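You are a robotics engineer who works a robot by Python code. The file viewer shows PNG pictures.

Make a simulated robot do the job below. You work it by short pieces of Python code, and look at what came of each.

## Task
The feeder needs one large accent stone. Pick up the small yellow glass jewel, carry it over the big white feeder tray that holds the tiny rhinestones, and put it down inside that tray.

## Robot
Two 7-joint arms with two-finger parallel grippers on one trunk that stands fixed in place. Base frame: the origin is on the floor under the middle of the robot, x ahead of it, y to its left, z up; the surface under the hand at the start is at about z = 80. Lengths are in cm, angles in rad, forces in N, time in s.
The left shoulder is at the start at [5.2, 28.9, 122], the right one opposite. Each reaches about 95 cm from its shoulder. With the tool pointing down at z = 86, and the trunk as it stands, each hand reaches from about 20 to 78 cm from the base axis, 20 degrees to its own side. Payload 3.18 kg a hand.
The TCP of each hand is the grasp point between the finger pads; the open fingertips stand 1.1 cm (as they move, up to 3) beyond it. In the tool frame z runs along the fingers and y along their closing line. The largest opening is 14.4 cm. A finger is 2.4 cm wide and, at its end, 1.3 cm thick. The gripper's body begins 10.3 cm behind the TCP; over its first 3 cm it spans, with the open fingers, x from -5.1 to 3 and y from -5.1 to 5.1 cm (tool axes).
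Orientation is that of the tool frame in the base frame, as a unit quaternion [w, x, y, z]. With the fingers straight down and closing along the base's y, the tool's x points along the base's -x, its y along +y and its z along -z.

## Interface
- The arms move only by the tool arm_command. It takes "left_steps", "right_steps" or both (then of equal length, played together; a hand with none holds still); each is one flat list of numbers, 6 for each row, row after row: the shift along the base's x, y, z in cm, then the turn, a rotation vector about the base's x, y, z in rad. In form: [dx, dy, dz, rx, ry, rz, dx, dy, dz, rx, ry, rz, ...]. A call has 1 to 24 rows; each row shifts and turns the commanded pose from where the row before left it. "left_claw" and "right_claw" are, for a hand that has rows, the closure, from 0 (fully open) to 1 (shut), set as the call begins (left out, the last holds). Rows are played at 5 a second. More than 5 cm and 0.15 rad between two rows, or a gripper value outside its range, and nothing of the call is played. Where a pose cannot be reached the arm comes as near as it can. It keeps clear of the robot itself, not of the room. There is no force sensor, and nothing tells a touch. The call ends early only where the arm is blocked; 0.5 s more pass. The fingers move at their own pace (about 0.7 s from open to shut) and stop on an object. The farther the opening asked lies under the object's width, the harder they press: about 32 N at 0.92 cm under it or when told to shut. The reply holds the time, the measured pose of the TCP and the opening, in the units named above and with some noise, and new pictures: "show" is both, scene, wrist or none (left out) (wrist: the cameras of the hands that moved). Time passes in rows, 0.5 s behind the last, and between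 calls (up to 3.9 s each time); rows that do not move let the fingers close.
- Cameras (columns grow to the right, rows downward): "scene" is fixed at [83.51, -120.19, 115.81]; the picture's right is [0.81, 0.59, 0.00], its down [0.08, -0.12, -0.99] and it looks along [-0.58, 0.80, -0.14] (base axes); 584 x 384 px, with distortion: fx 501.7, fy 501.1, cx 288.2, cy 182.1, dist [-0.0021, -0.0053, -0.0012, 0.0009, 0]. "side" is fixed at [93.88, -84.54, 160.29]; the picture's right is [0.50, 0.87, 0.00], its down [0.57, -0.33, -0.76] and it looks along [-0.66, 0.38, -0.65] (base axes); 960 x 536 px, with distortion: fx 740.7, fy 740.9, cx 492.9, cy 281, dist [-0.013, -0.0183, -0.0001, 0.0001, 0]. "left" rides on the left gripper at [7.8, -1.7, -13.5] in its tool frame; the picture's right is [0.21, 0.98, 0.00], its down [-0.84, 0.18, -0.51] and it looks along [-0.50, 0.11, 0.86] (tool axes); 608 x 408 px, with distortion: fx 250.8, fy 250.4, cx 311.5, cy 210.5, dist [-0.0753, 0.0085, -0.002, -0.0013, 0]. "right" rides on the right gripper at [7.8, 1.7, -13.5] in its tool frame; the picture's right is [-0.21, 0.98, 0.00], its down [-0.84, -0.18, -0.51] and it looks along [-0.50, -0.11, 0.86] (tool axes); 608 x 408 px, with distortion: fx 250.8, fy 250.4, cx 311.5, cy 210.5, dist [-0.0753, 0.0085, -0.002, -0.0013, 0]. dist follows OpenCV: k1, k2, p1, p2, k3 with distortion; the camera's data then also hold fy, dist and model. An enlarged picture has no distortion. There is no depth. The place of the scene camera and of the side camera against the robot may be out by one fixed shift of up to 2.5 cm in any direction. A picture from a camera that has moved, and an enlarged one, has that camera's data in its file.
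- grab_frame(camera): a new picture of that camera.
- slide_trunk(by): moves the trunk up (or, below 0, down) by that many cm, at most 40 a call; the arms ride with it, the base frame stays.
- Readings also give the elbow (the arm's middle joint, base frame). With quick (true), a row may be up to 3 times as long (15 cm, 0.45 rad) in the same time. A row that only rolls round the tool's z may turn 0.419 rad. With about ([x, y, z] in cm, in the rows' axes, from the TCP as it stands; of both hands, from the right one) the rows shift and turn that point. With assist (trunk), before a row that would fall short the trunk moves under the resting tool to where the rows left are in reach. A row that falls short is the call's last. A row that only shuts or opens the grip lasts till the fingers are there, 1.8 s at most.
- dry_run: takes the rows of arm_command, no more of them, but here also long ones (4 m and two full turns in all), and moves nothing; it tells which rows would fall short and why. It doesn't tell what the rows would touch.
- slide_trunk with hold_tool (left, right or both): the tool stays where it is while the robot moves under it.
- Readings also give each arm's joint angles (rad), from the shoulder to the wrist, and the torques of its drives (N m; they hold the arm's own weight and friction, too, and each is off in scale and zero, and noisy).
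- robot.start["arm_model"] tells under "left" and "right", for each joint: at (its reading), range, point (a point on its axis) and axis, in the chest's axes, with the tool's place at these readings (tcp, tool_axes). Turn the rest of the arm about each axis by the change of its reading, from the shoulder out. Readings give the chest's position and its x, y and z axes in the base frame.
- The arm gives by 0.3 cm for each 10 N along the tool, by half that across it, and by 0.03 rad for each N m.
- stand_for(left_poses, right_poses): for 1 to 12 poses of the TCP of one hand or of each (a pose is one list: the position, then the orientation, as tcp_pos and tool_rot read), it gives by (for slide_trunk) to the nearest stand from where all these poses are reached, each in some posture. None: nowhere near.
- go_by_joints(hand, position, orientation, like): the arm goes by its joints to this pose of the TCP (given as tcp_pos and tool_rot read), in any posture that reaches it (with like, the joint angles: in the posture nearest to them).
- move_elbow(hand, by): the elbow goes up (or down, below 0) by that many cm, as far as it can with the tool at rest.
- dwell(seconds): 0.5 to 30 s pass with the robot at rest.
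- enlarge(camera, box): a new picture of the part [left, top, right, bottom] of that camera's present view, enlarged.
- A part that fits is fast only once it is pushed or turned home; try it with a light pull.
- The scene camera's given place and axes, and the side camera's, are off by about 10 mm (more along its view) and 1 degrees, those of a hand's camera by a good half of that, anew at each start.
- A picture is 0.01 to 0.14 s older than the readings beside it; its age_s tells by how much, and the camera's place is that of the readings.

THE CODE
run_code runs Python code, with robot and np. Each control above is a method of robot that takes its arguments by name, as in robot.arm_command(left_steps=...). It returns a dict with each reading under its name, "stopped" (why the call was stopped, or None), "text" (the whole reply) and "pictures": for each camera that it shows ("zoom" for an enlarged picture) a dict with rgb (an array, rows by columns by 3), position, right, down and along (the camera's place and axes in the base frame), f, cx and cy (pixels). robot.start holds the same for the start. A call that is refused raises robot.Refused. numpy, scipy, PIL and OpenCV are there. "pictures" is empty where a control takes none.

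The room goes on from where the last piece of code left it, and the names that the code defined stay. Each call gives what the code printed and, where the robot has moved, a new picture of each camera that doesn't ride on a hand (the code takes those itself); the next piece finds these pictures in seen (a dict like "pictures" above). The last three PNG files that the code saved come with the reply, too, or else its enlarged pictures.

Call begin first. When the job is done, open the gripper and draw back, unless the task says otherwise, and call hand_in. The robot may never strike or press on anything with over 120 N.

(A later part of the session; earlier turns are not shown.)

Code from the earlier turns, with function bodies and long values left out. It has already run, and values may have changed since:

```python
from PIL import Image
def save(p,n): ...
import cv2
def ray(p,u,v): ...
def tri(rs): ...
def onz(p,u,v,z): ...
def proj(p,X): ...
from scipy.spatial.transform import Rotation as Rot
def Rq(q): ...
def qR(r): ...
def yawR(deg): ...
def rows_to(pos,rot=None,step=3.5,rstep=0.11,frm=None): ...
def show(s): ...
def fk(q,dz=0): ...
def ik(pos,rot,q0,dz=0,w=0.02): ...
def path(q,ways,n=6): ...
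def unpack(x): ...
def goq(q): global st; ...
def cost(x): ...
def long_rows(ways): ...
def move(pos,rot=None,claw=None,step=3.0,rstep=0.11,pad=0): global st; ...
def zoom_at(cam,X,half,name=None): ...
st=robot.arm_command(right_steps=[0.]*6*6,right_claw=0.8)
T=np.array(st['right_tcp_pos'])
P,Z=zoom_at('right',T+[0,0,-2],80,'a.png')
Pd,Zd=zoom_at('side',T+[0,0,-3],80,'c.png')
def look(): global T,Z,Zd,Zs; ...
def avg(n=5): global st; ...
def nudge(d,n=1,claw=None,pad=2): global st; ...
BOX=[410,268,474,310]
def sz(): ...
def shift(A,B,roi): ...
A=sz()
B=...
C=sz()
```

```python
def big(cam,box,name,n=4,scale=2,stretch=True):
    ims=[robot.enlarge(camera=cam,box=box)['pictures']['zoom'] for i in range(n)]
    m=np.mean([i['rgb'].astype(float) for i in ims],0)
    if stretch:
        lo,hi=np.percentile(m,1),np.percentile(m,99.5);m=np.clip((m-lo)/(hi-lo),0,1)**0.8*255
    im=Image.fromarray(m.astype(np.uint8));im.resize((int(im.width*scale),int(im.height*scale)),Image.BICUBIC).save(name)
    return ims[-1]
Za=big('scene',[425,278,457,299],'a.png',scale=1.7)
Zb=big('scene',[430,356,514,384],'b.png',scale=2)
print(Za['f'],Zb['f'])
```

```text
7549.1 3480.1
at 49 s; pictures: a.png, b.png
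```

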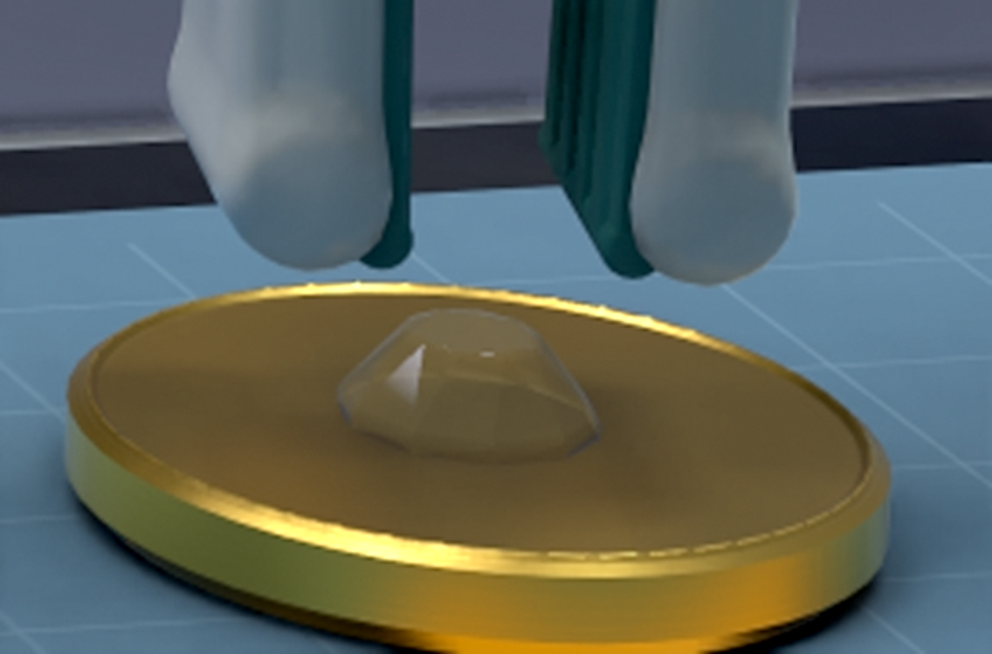

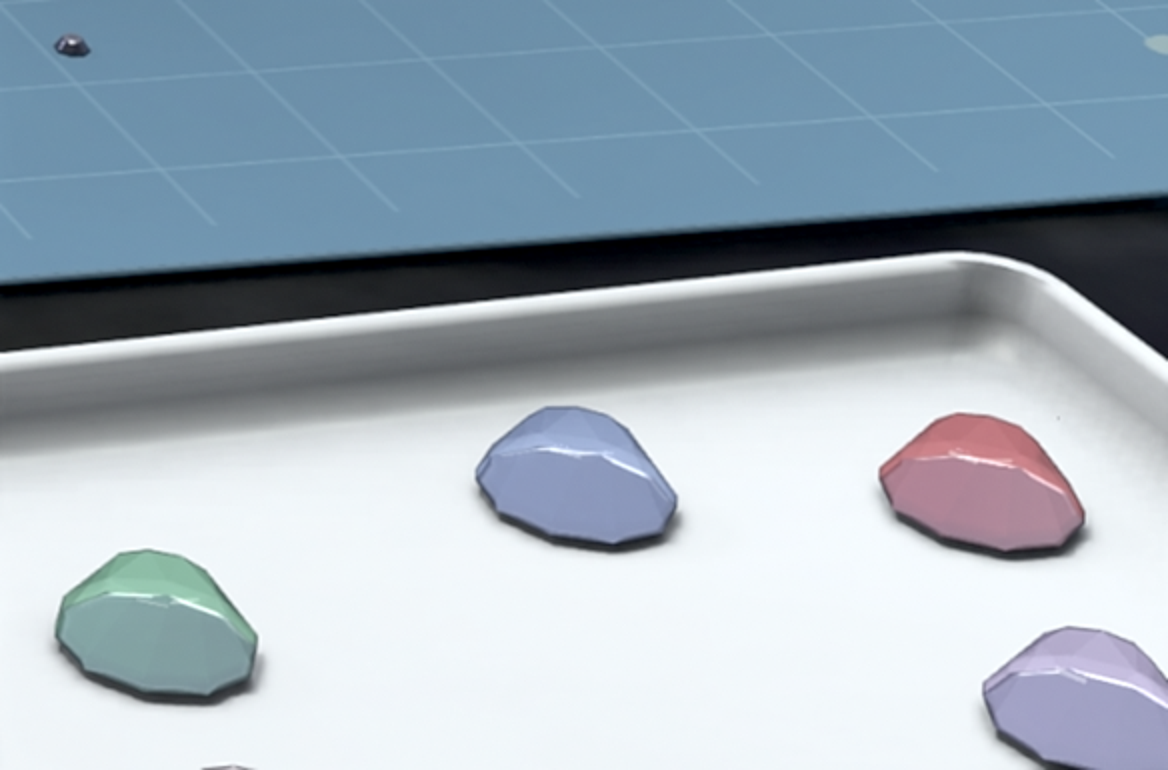

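```python
nudge([0,0,0],claw=1-2.59/14.4,pad=3)
nudge([0,0,-1.3],5)
for k in range(6):
    nudge([0,0,-0.1]);C=sz();s1,s2=shift(B,C,(150,195,216,245)),shift(B,C,(345,200,415,250));print('   tips vs contact',s1,s2)
    if k>=3 and min(s1[1],s2[1])>-0.3: break
avg(3)
look()
```

```text
[0, 0, 0] None [53.67, -33.38, 85.29] [0.0, 0.5, 0.866, 0.0] w 2.56 tq [14.9, 8.76, 6.53, -3.97, -0.03, 0.05, 0.29]
[0, 0, -1.3] None [53.69, -33.21, 83.97] [0.0, 0.5, 0.866, 0.0] w 2.6 tq [15.59, 9.05, 6.21, -3.75, -0.09, -0.06, 0.28]
[0, 0, -0.1] None [53.63, -33.14, 84.0] [0.0, 0.5, 0.866, 0.0] w 2.6 tq [15.2, 8.23, 6.15, -3.32, -0.08, 0.03, 0.35]
   tips vs contact [-0.84 -3.15] [-0.9  -3.39]
[0, 0, -0.1] None [53.65, -33.22, 83.81] [0.0, 0.5, 0.866, 0.0] w 2.57 tq [15.31, 8.94, 5.93, -3.68, 0.01, 0.02, 0.22]
   tips vs contact [-0.81 -0.17] [-1.29 -0.08]
[0, 0, -0.1] None [53.66, -33.21, 83.81] [0.0, 0.5, 0.866, 0.0] w 2.57 tq [13.99, 8.74, 5.11, -2.48, 0.03, -0.11, 0.26]
   tips vs contact [-0.84 -0.13] [-1.27  0.  ]
[0, 0, -0.1] None [53.66, -33.21, 83.81] [0.0, 0.5, 0.866, 0.0] w 2.57 tq [13.05, 9.3, 4.81, -3.17, 0.12, -0.26, 0.26]
   tips vs contact [-0.83 -0.1 ] [-1.25  0.02]
pos [ 53.66 -33.21  83.81] sd [0. 0. 0.] tq [13.02  8.45  4.46 -2.85 -0.01 -0.32  0.28] sd [0.11 0.22 0.08 0.25 0.02 0.07 0.04] w 2.57
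at 56 s; pictures: scene, side, a.png, b.png, c.png
```

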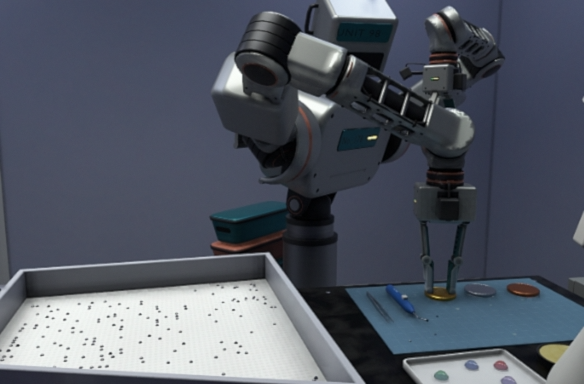

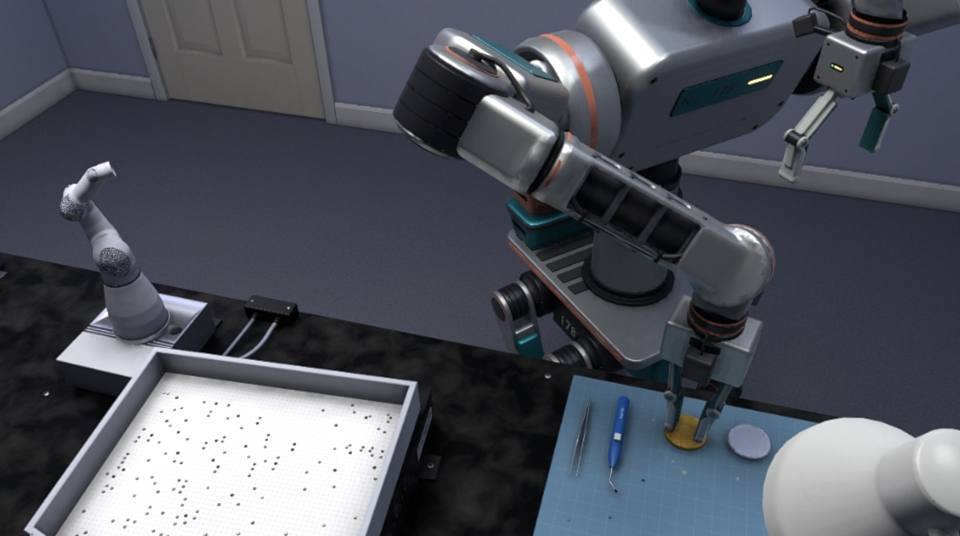

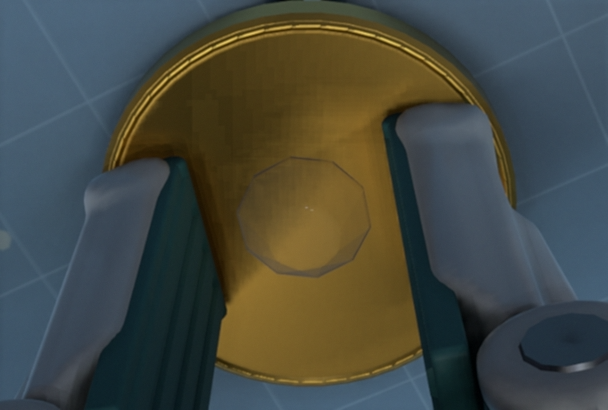

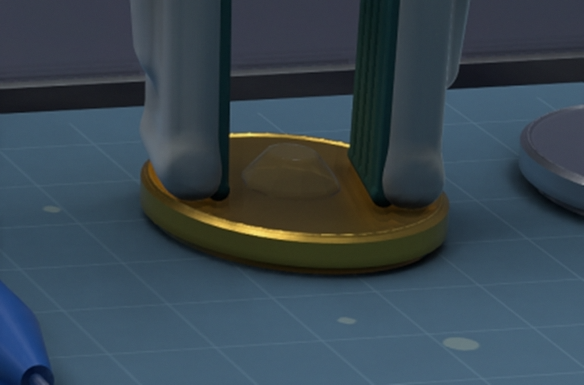

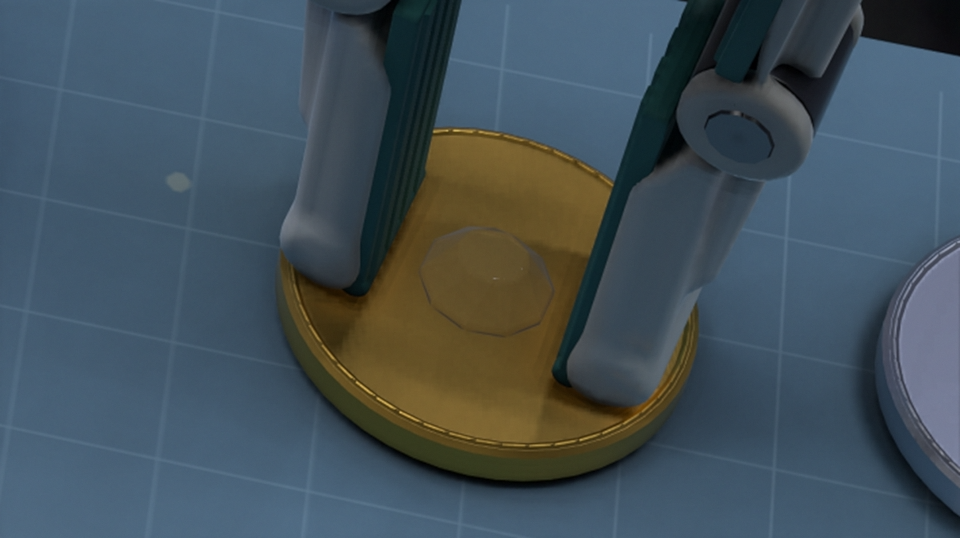

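```python
C0=sz()
nudge([0,0,0],claw=1-2.0/14.4,pad=3)
C=sz();print('   tips',shift(C0,C,(150,195,216,245)),shift(C0,C,(345,200,415,250)))
nudge([0,0,0],claw=1-1.5/14.4,pad=5)
C1=sz();print('   tips',shift(C,C1,(163,195,229,245)),shift(C,C1,(332,200,402,250)))
avg(3)
look()
Za=big('scene',[425,280,457,301],'b.png',scale=1.7)
```

```text
[0, 0, 0] None [53.68, -33.18, 83.76] [0.001, 0.5, 0.866, 0.0] w 1.92 tq [13.28, 8.18, 4.6, -3.7, -0.06, 0.0, 0.36]
   tips [19.73  0.45] [-16.36  -1.02]
[0, 0, 0] None [53.68, -33.15, 83.86] [0.002, 0.5, 0.866, 0.001] w 1.6 tq [13.06, 8.78, 4.66, -2.92, 0.05, -0.15, 0.28]
   tips [ 8.58 -0.57] [-7.38 -1.36]
pos [ 53.68 -33.15  83.86] sd [0. 0. 0.] tq [12.75  8.57  4.52 -2.97 -0.04 -0.14  0.29] sd [0.02 0.15 0.11 0.24 0.03 0.03 0.03] w 1.6
at 61 s; pictures: scene, side, a.png, c.png, b.png
```

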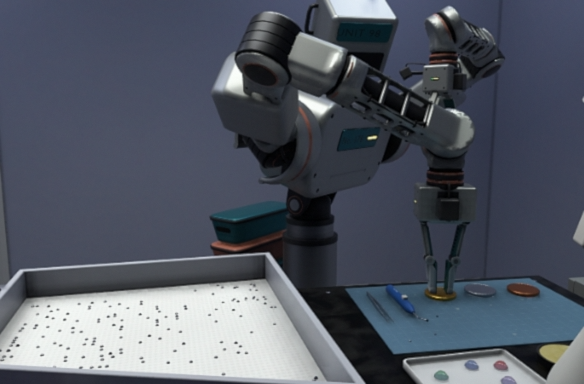

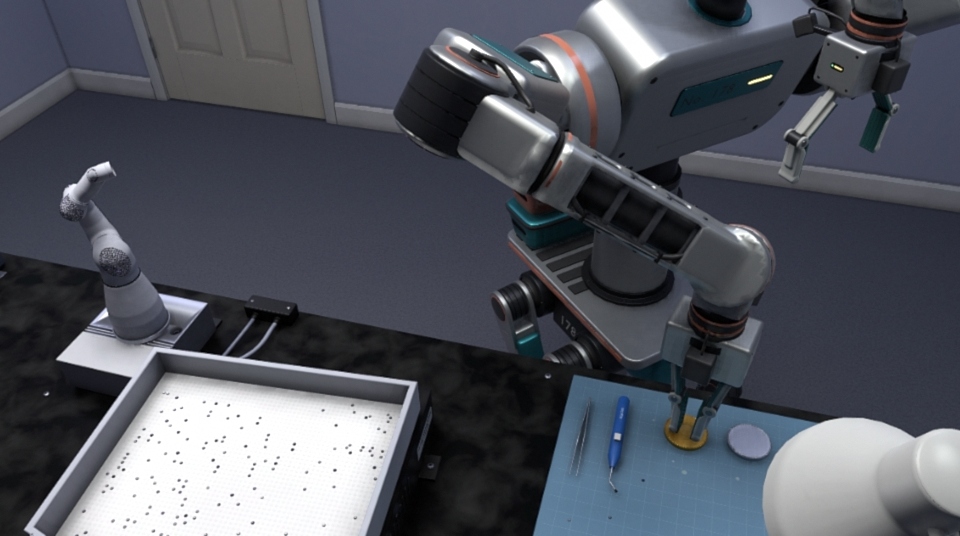

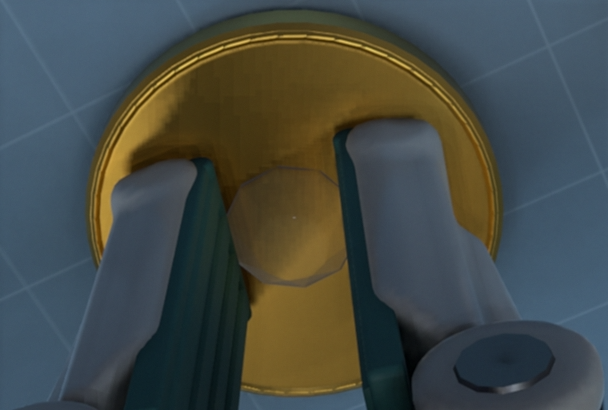

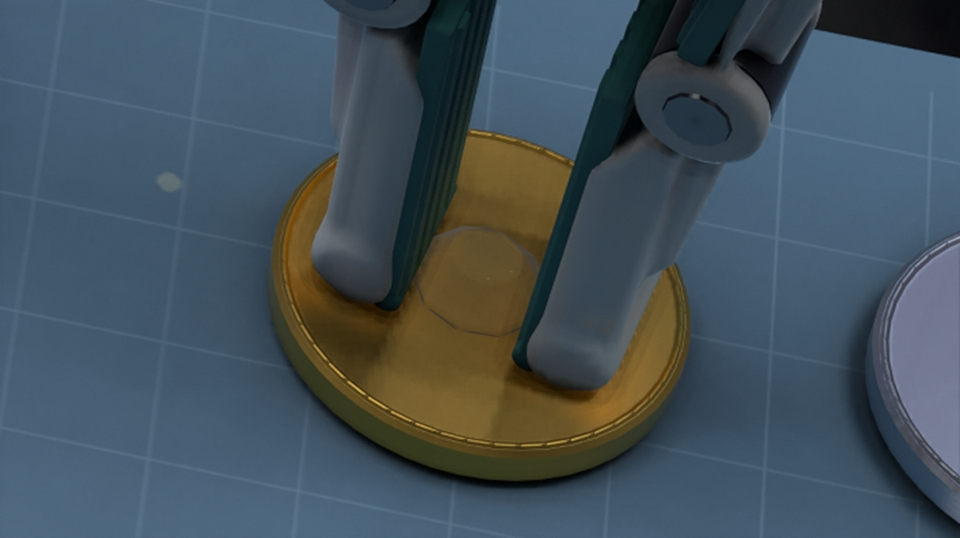

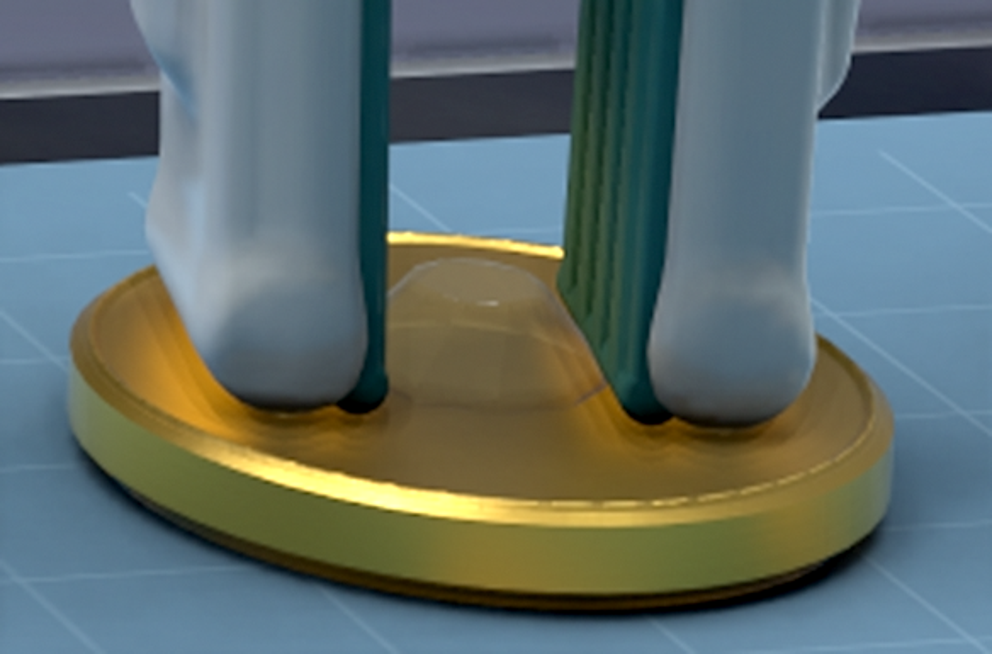

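```python
nudge([0,0,0.5],5)
nudge([0,0,0.7],4)
look()
Za=big('scene',[425,278,457,299],'b.png',scale=1.7)
```

```text
[0, 0, 0.5] None [53.65, -33.2, 84.04] [0.002, 0.5, 0.866, 0.001] w 1.53 tq [15.57, 8.97, 6.0, -3.34, 0.03, 0.08, 0.27]
[0, 0, 0.7] None [53.66, -33.3, 84.81] [0.002, 0.5, 0.866, 0.001] w 1.53 tq [15.93, 9.19, 6.28, -3.86, 0.1, -0.01, 0.24]
at 63 s; pictures: scene, side, a.png, c.png, b.png
```

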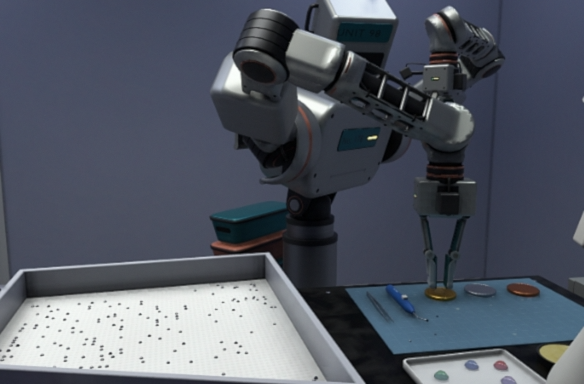

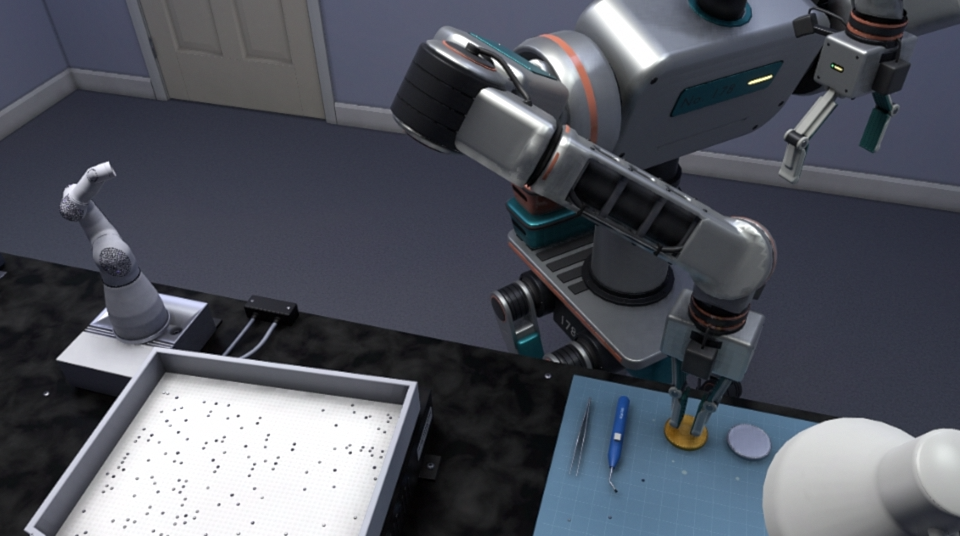

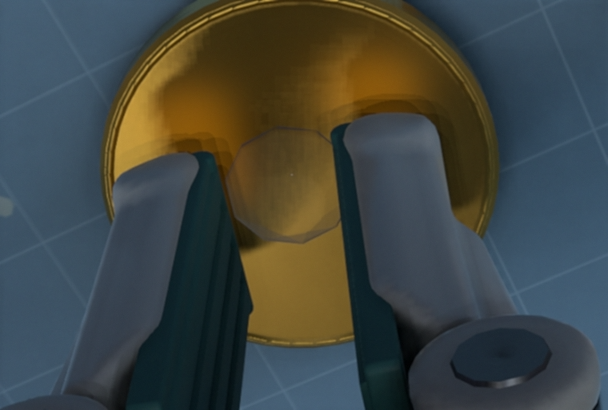

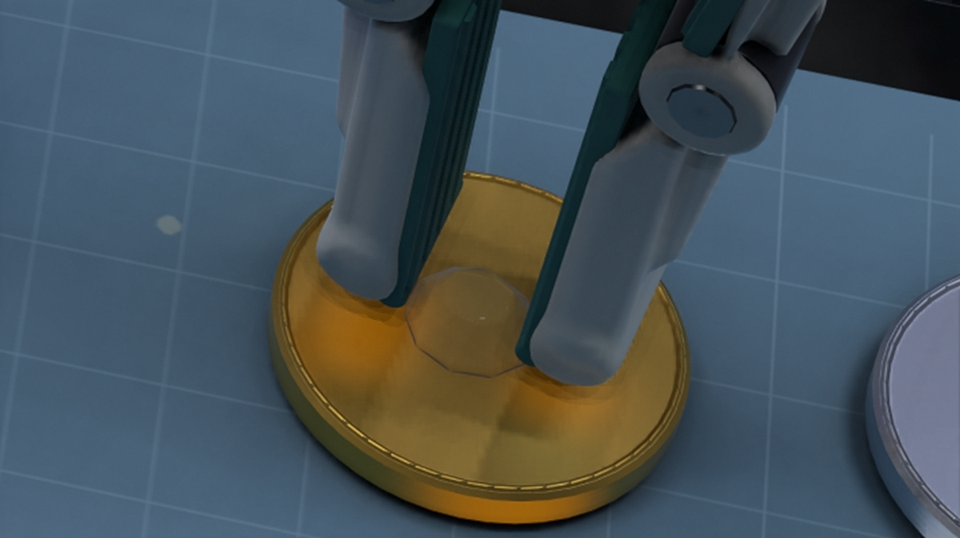

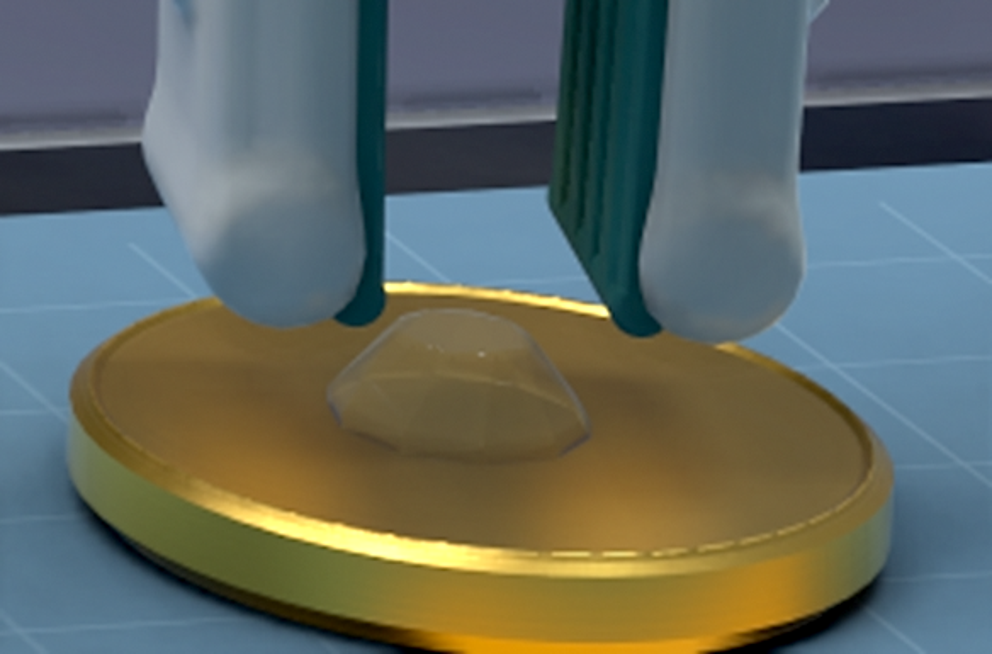

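```python
U=np.array([-0.866,-0.5,0])
nudge([0,0,0],claw=1-2.2/14.4,pad=3)
nudge([0,0,-0.8],4)
nudge(list(U*1.9),10)
def look2():
    global Z,Zd,Za,T
    T=np.array(st['right_tcp_pos']);Rm=Rq(st['right_tool_rot']).as_matrix()
    _,Z=zoom_at('right',T+Rm@[0,0,2.6],55,'a.png')
    Zd=big('side',[645,405,725,450],'c.png',n=2,scale=1)
    Za=big('scene',[412,274,460,305],'b.png',n=3,scale=1.8)
look2()
```

```text
[0, 0, 0] None [53.66, -33.3, 84.82] [0.002, 0.5, 0.866, 0.001] w 2.22 tq [15.25, 8.33, 6.44, -4.48, -0.07, -0.01, 0.33]
[0, 0, -0.8] None [53.66, -33.21, 84.11] [0.001, 0.5, 0.866, 0.0] w 2.22 tq [15.01, 8.99, 5.6, -3.73, -0.18, -0.14, 0.33]
[np.float64(-1.6454), np.float64(-0.95), np.float64(0.0)] None [52.1, -34.05, 84.03] [0.002, 0.5, 0.866, 0.001] w 2.22 tq [15.0, 8.92, 6.12, -2.78, -0.04, 0.03, 0.3]
at 69 s; pictures: scene, side, a.png, c.png, b.png
```

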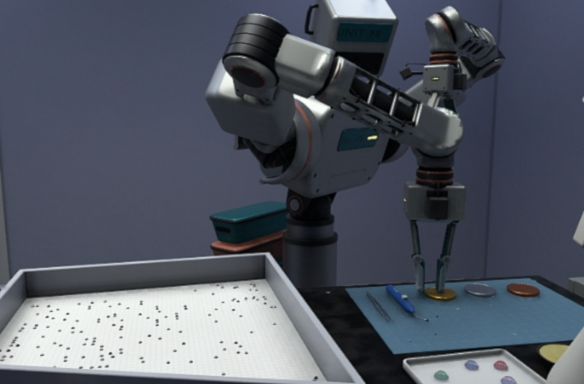

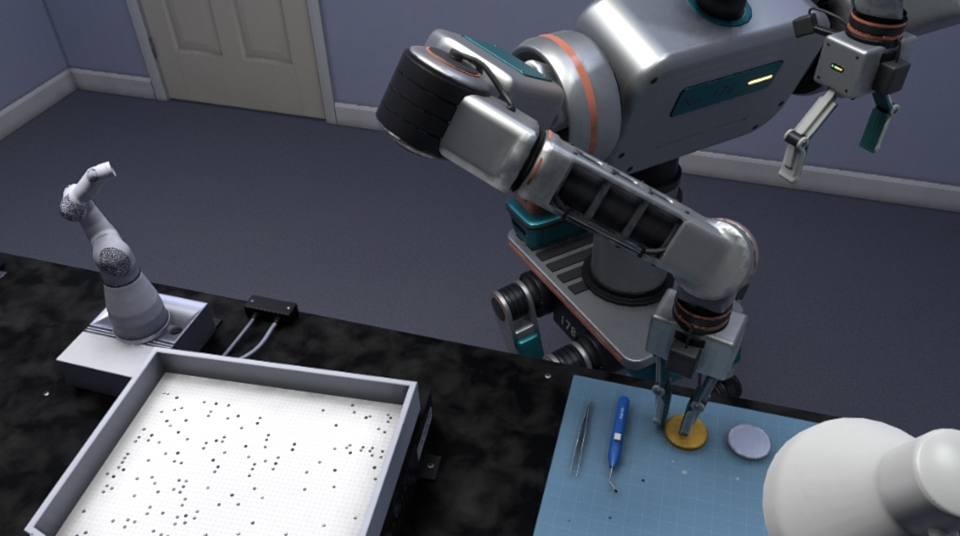

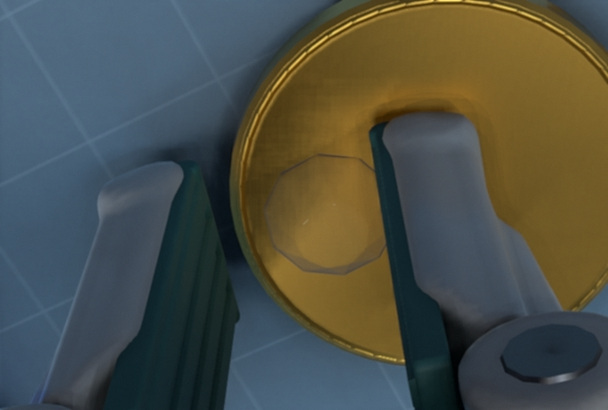

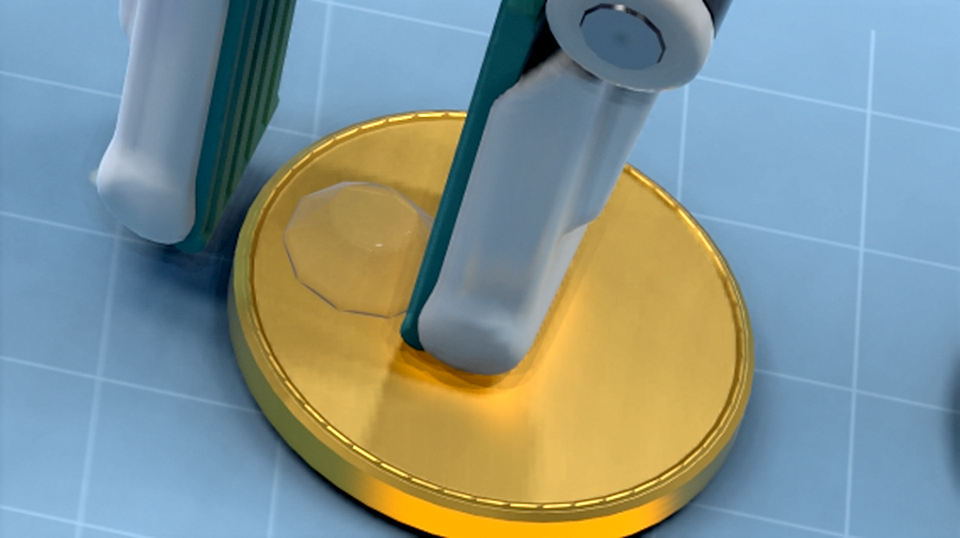

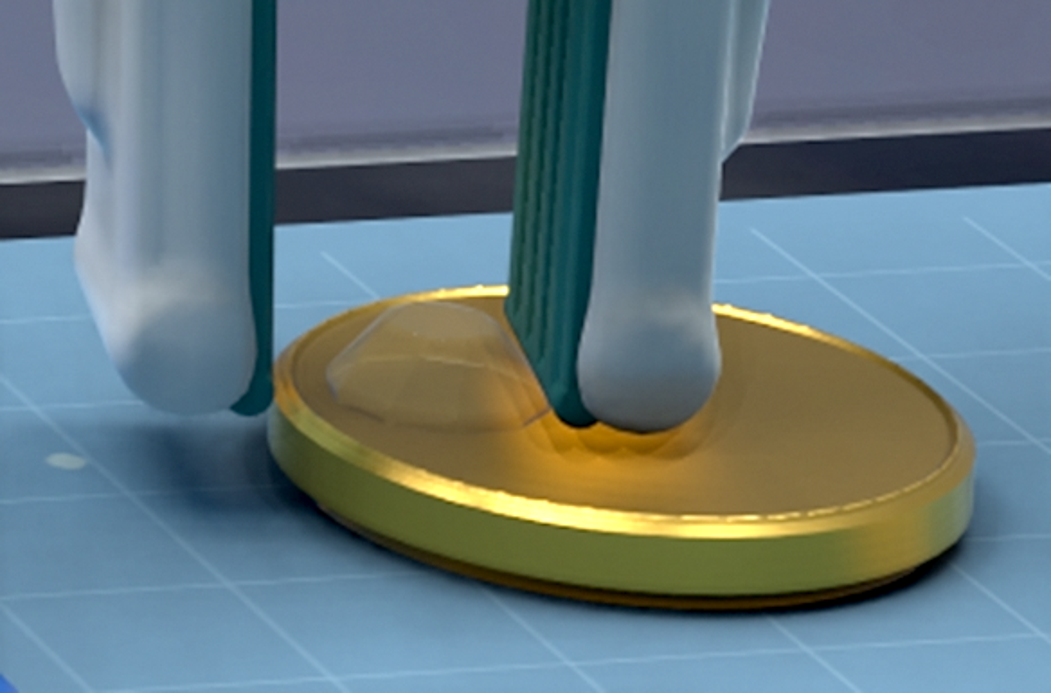

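```python
Za0=Za;Zd0=Zd
nudge(list(U*0.7),7)
look2()
print('disc shift',shift(Zd0,Zd,(600,380,770,500)))
```

```text
[np.float64(-0.6062), np.float64(-0.35), np.float64(0.0)] None [51.39, -34.5, 84.05] [0.001, 0.5, 0.866, 0.0] w 2.22 tq [14.75, 9.82, 6.0, -2.99, 0.0, 0.02, 0.28]
disc shift [-0.04 -0.03]
at 71 s; pictures: scene, side, a.png, c.png, b.png
```

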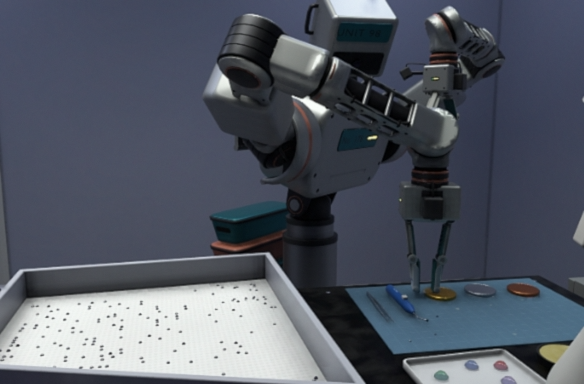

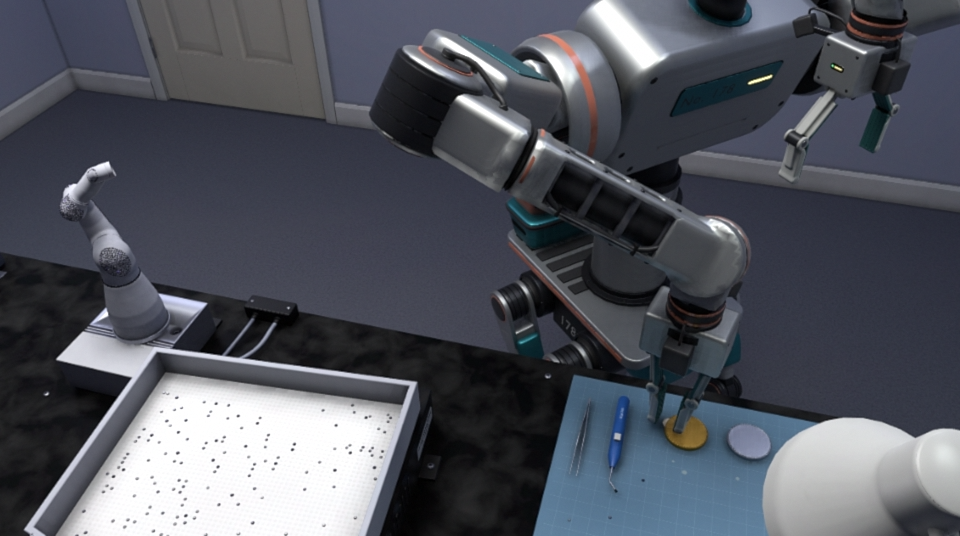

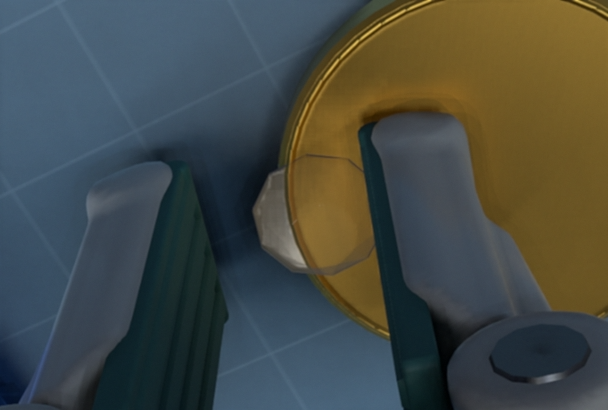

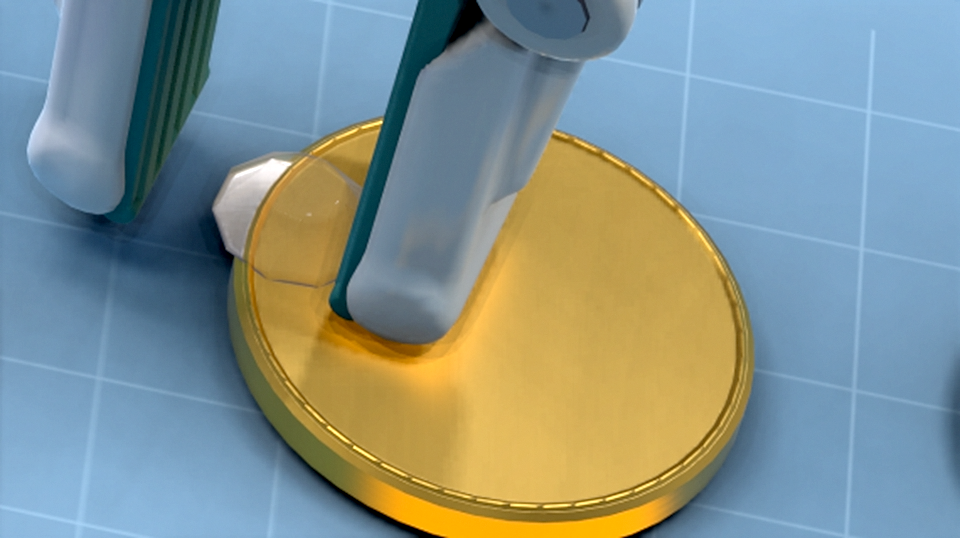

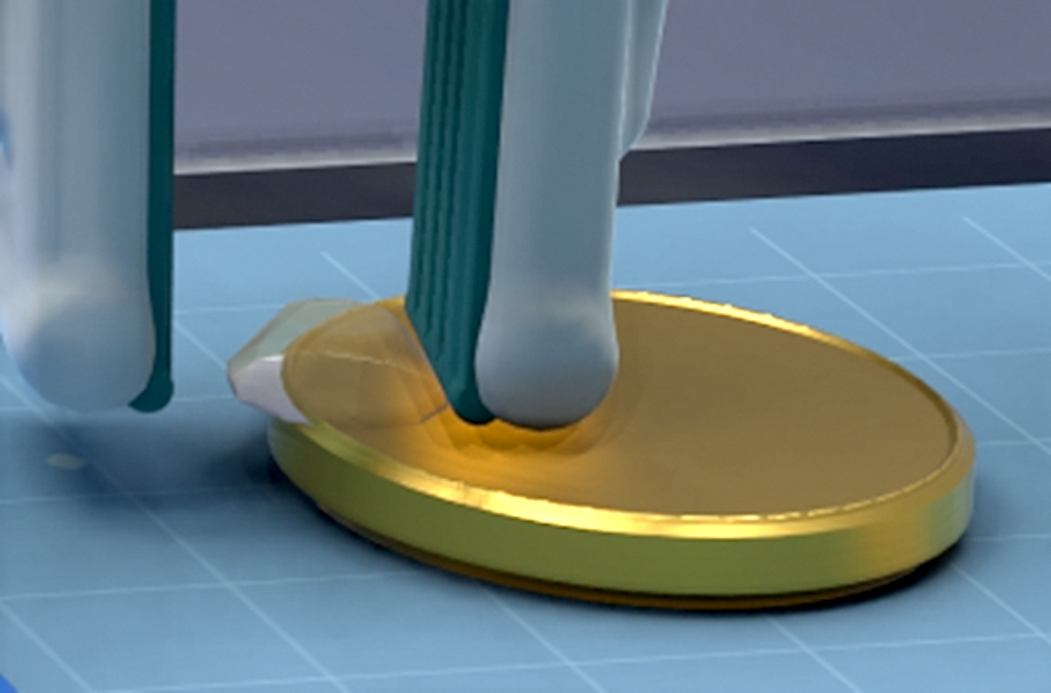

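```python
nudge(list(U*0.1),2)
nudge(list(-U*0.3+[0,0,0.5]),2,pad=0)
nudge([0,0,2.0],2)
LT=2.95; ZD=83.85-LT
JB=np.array([53.68,-33.22,ZD])+U*2.28
al=np.radians(28)
axis=np.cross([0,0,1.],U)   # +rotation about this axis lowers the U side
RT=Rot.from_rotvec(axis*al)*yawR(-60); Mt=RT.as_matrix(); print(Mt, JB)
def tcp_for(zt): return JB+Mt[:,2]*(zt-LT)
print(robot.dry_run(right_steps=long_rows([(tcp_for(-2.5),RT),(tcp_for(0),RT),(tcp_for(0)+[0,0,10],RT)]))['text'])
move(tcp_for(-2.5),RT,claw=1-1.95/14.4,step=1.0,rstep=0.06,pad=3); print(tcp_for(-2.5),qR(RT))
look2()
```

```text
[np.float64(-0.08660000000000001), np.float64(-0.05), np.float64(0.0)] None [51.35, -34.63, 84.08] [0.001, 0.5, 0.866, 0.0] w 2.22 tq [14.98, 9.08, 6.16, -3.63, -0.03, 0.03, 0.36]
[np.float64(0.2598), np.float64(0.15), np.float64(0.5)] None [51.74, -34.44, 84.36] [0.001, 0.5, 0.866, 0.0] w 2.22 tq [14.31, 9.48, 6.3, -4.19, -0.02, 0.09, 0.3]
[0, 0, 2.0] None [51.72, -34.41, 86.42] [0.002, 0.5, 0.866, 0.001] w 2.2 tq [14.71, 10.35, 6.57, -4.1, 0.04, 0.05, 0.23]
[[-0.5   0.76  0.41]
 [ 0.87  0.44  0.23]
 [ 0.    0.47 -0.88]] [ 51.71 -34.36  80.9 ]
every row is in reach
75.9 None [49.51, -35.67, 85.89] [0.115, 0.488, 0.84, 0.208] w 1.93 q [-0.047, 1.627, 0.389, 2.416, -2.046, 1.29, -1.543] elb [15.15, -65.09, 108.8] tq [8.03, 15.82, 6.49, -0.94, -0.26, -0.43, 0.29]
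[ 49.49 -35.64  85.71] [np.float64(0.1209556786108954), np.float64(0.4851485133775172), np.float64(0.840301874386369), np.float64(0.20950752655243135)]
at 76 s; pictures: scene, side, a.png, c.png, b.png
```

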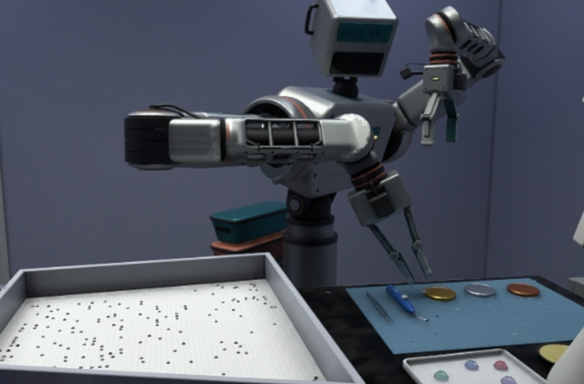

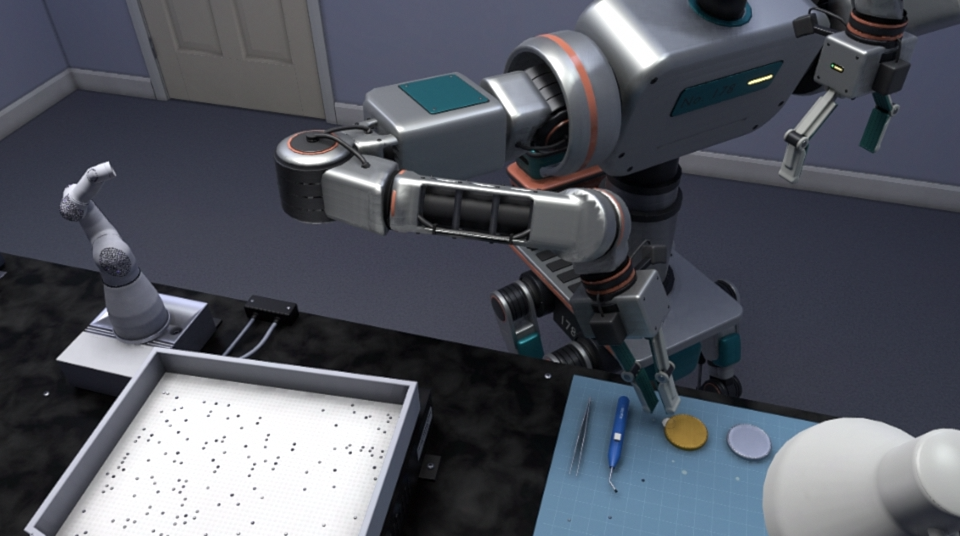

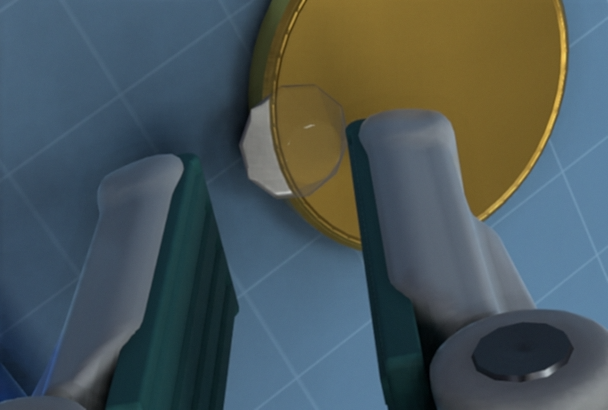

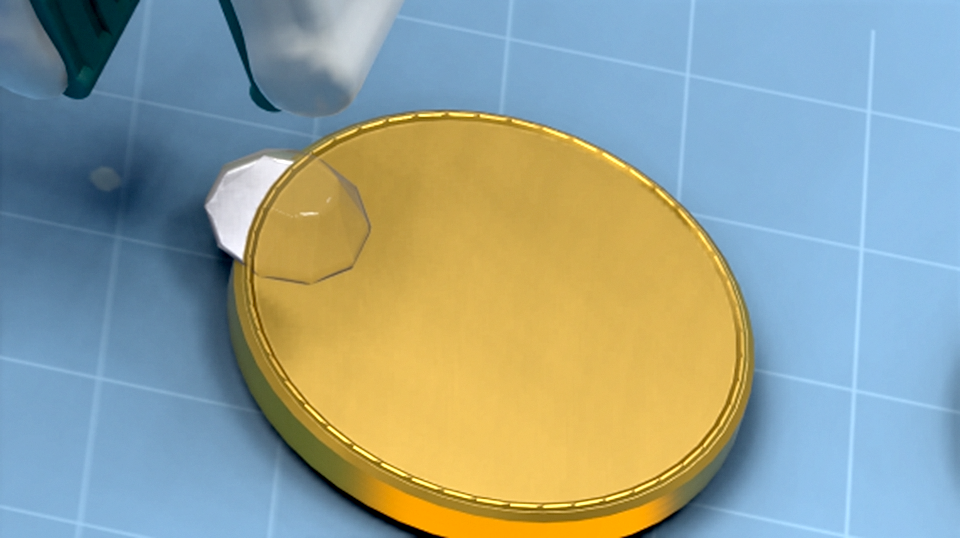

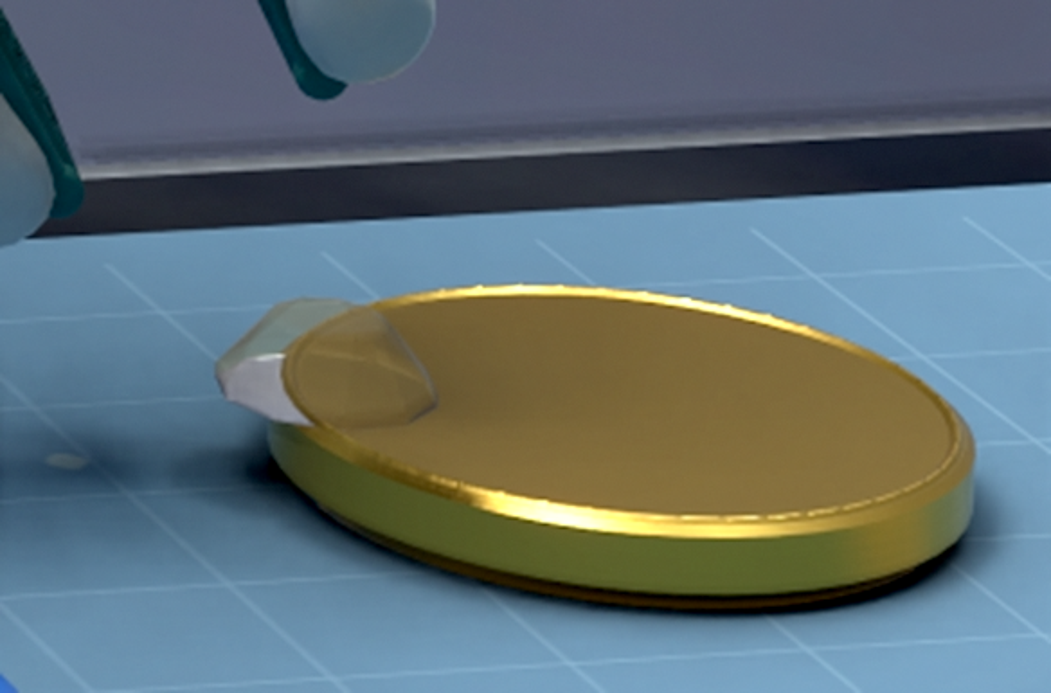

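```python
st=robot.dwell(seconds=0.5);show(st)
Rm=Rq(st['right_tool_rot']).as_matrix();T=np.array(st['right_tcp_pos'])
a,ea=tri([ray(Za,68/1.8,205/1.8),ray(Zd,85,90)]);b,eb=tri([ray(Za,312/1.8,88/1.8),ray(Zd,260,102)])
j,ej=tri([ray(Za,327/1.8,388/1.8),ray(Zd,288,217)])
print(ea,eb,ej,np.linalg.norm(a-b),'fixed cams',Rm.T@(j-(a+b)/2))
def wrist_off(Z,uv,zt):
    o,d=ray(Z,*uv);o=Rm.T@(o-T);d=Rm.T@d
    return o+d*(2.8+zt-o[2])/d[2]-[-0.29,-0.12,2.8]
for zt in (2.4,2.6,2.8): print(wrist_off(Z,(293,141),zt))
print('kin',Rm.T@(JB-T)-[0,0,LT])
```

```text
76.4 None [49.5, -35.69, 85.88] [0.115, 0.488, 0.84, 0.208] w 1.93 q [-0.047, 1.627, 0.389, 2.416, -2.046, 1.29, -1.543] elb [15.42, -65.47, 108.47] tq [7.86, 15.58, 6.85, -1.06, -0.27, -0.51, 0.32]
[0.19, 0.19] [0.18, 0.18] [0.16, 0.16] 2.216273179919593 fixed cams [1.03 0.08 2.76]
[ 0.11 -0.04  2.4 ]
[ 0.03 -0.06  2.6 ]
[-0.06 -0.08  2.8 ]
kin [ 0.01 -0.01  2.66]
at 76 s; pictures: scene, side
```

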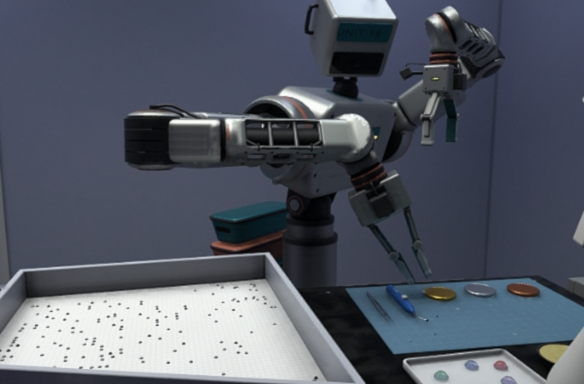

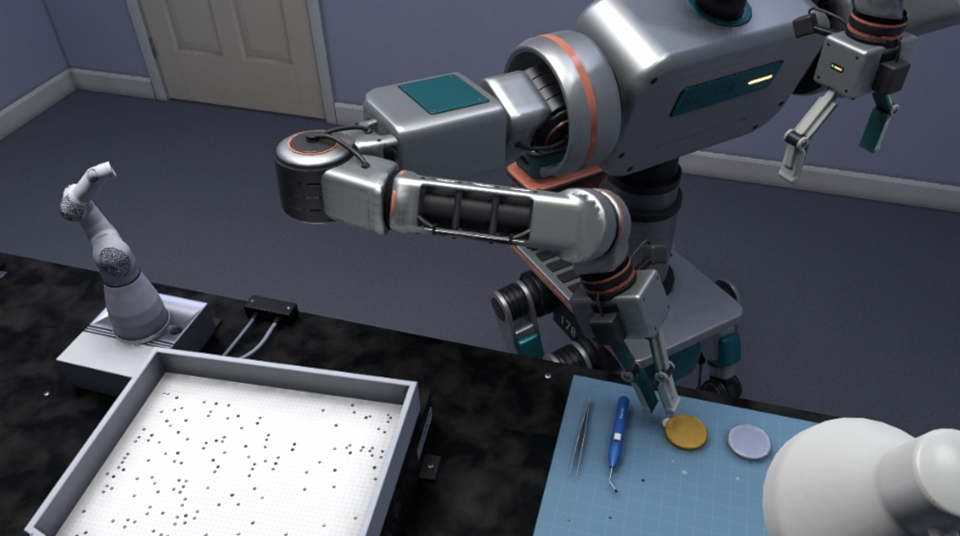

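```python
nudge(list(Mt[:,2]*1.8),6,pad=3); show(st)
def look3():
    global Z,Zd,Za,T,Rm
    T=np.array(st['right_tcp_pos']);Rm=Rq(st['right_tool_rot']).as_matrix()
    _,Z=zoom_at('right',T+Rm@[0,0,2.6],55,'a.png')
    Zd=big('side',[630,400,710,445],'c.png',n=2,scale=1)
    Za=big('scene',[404,274,452,305],'b.png',n=3,scale=1.8)
    print('kin',Rm.T@(JB-T)-[0,0,LT])
look3()
```

```text
[np.float64(0.7318135746098045), np.float64(0.42252515855069545), np.float64(-1.5893147524667763)] None [50.06, -35.34, 84.31] [0.115, 0.488, 0.84, 0.208] w 1.93 tq [7.73, 14.99, 6.84, -1.11, -0.24, -0.53, 0.25]
78.3 None [50.06, -35.34, 84.31] [0.115, 0.488, 0.84, 0.208] w 1.93 q [-0.117, 1.695, 0.375, 2.402, -2.046, 1.171, -1.468] elb [16.36, -64.76, 110.43] tq [7.73, 14.99, 6.84, -1.11, -0.24, -0.53, 0.25]
kin [-0.    0.12  0.96]
at 78 s; pictures: scene, side, a.png, c.png, b.png
```

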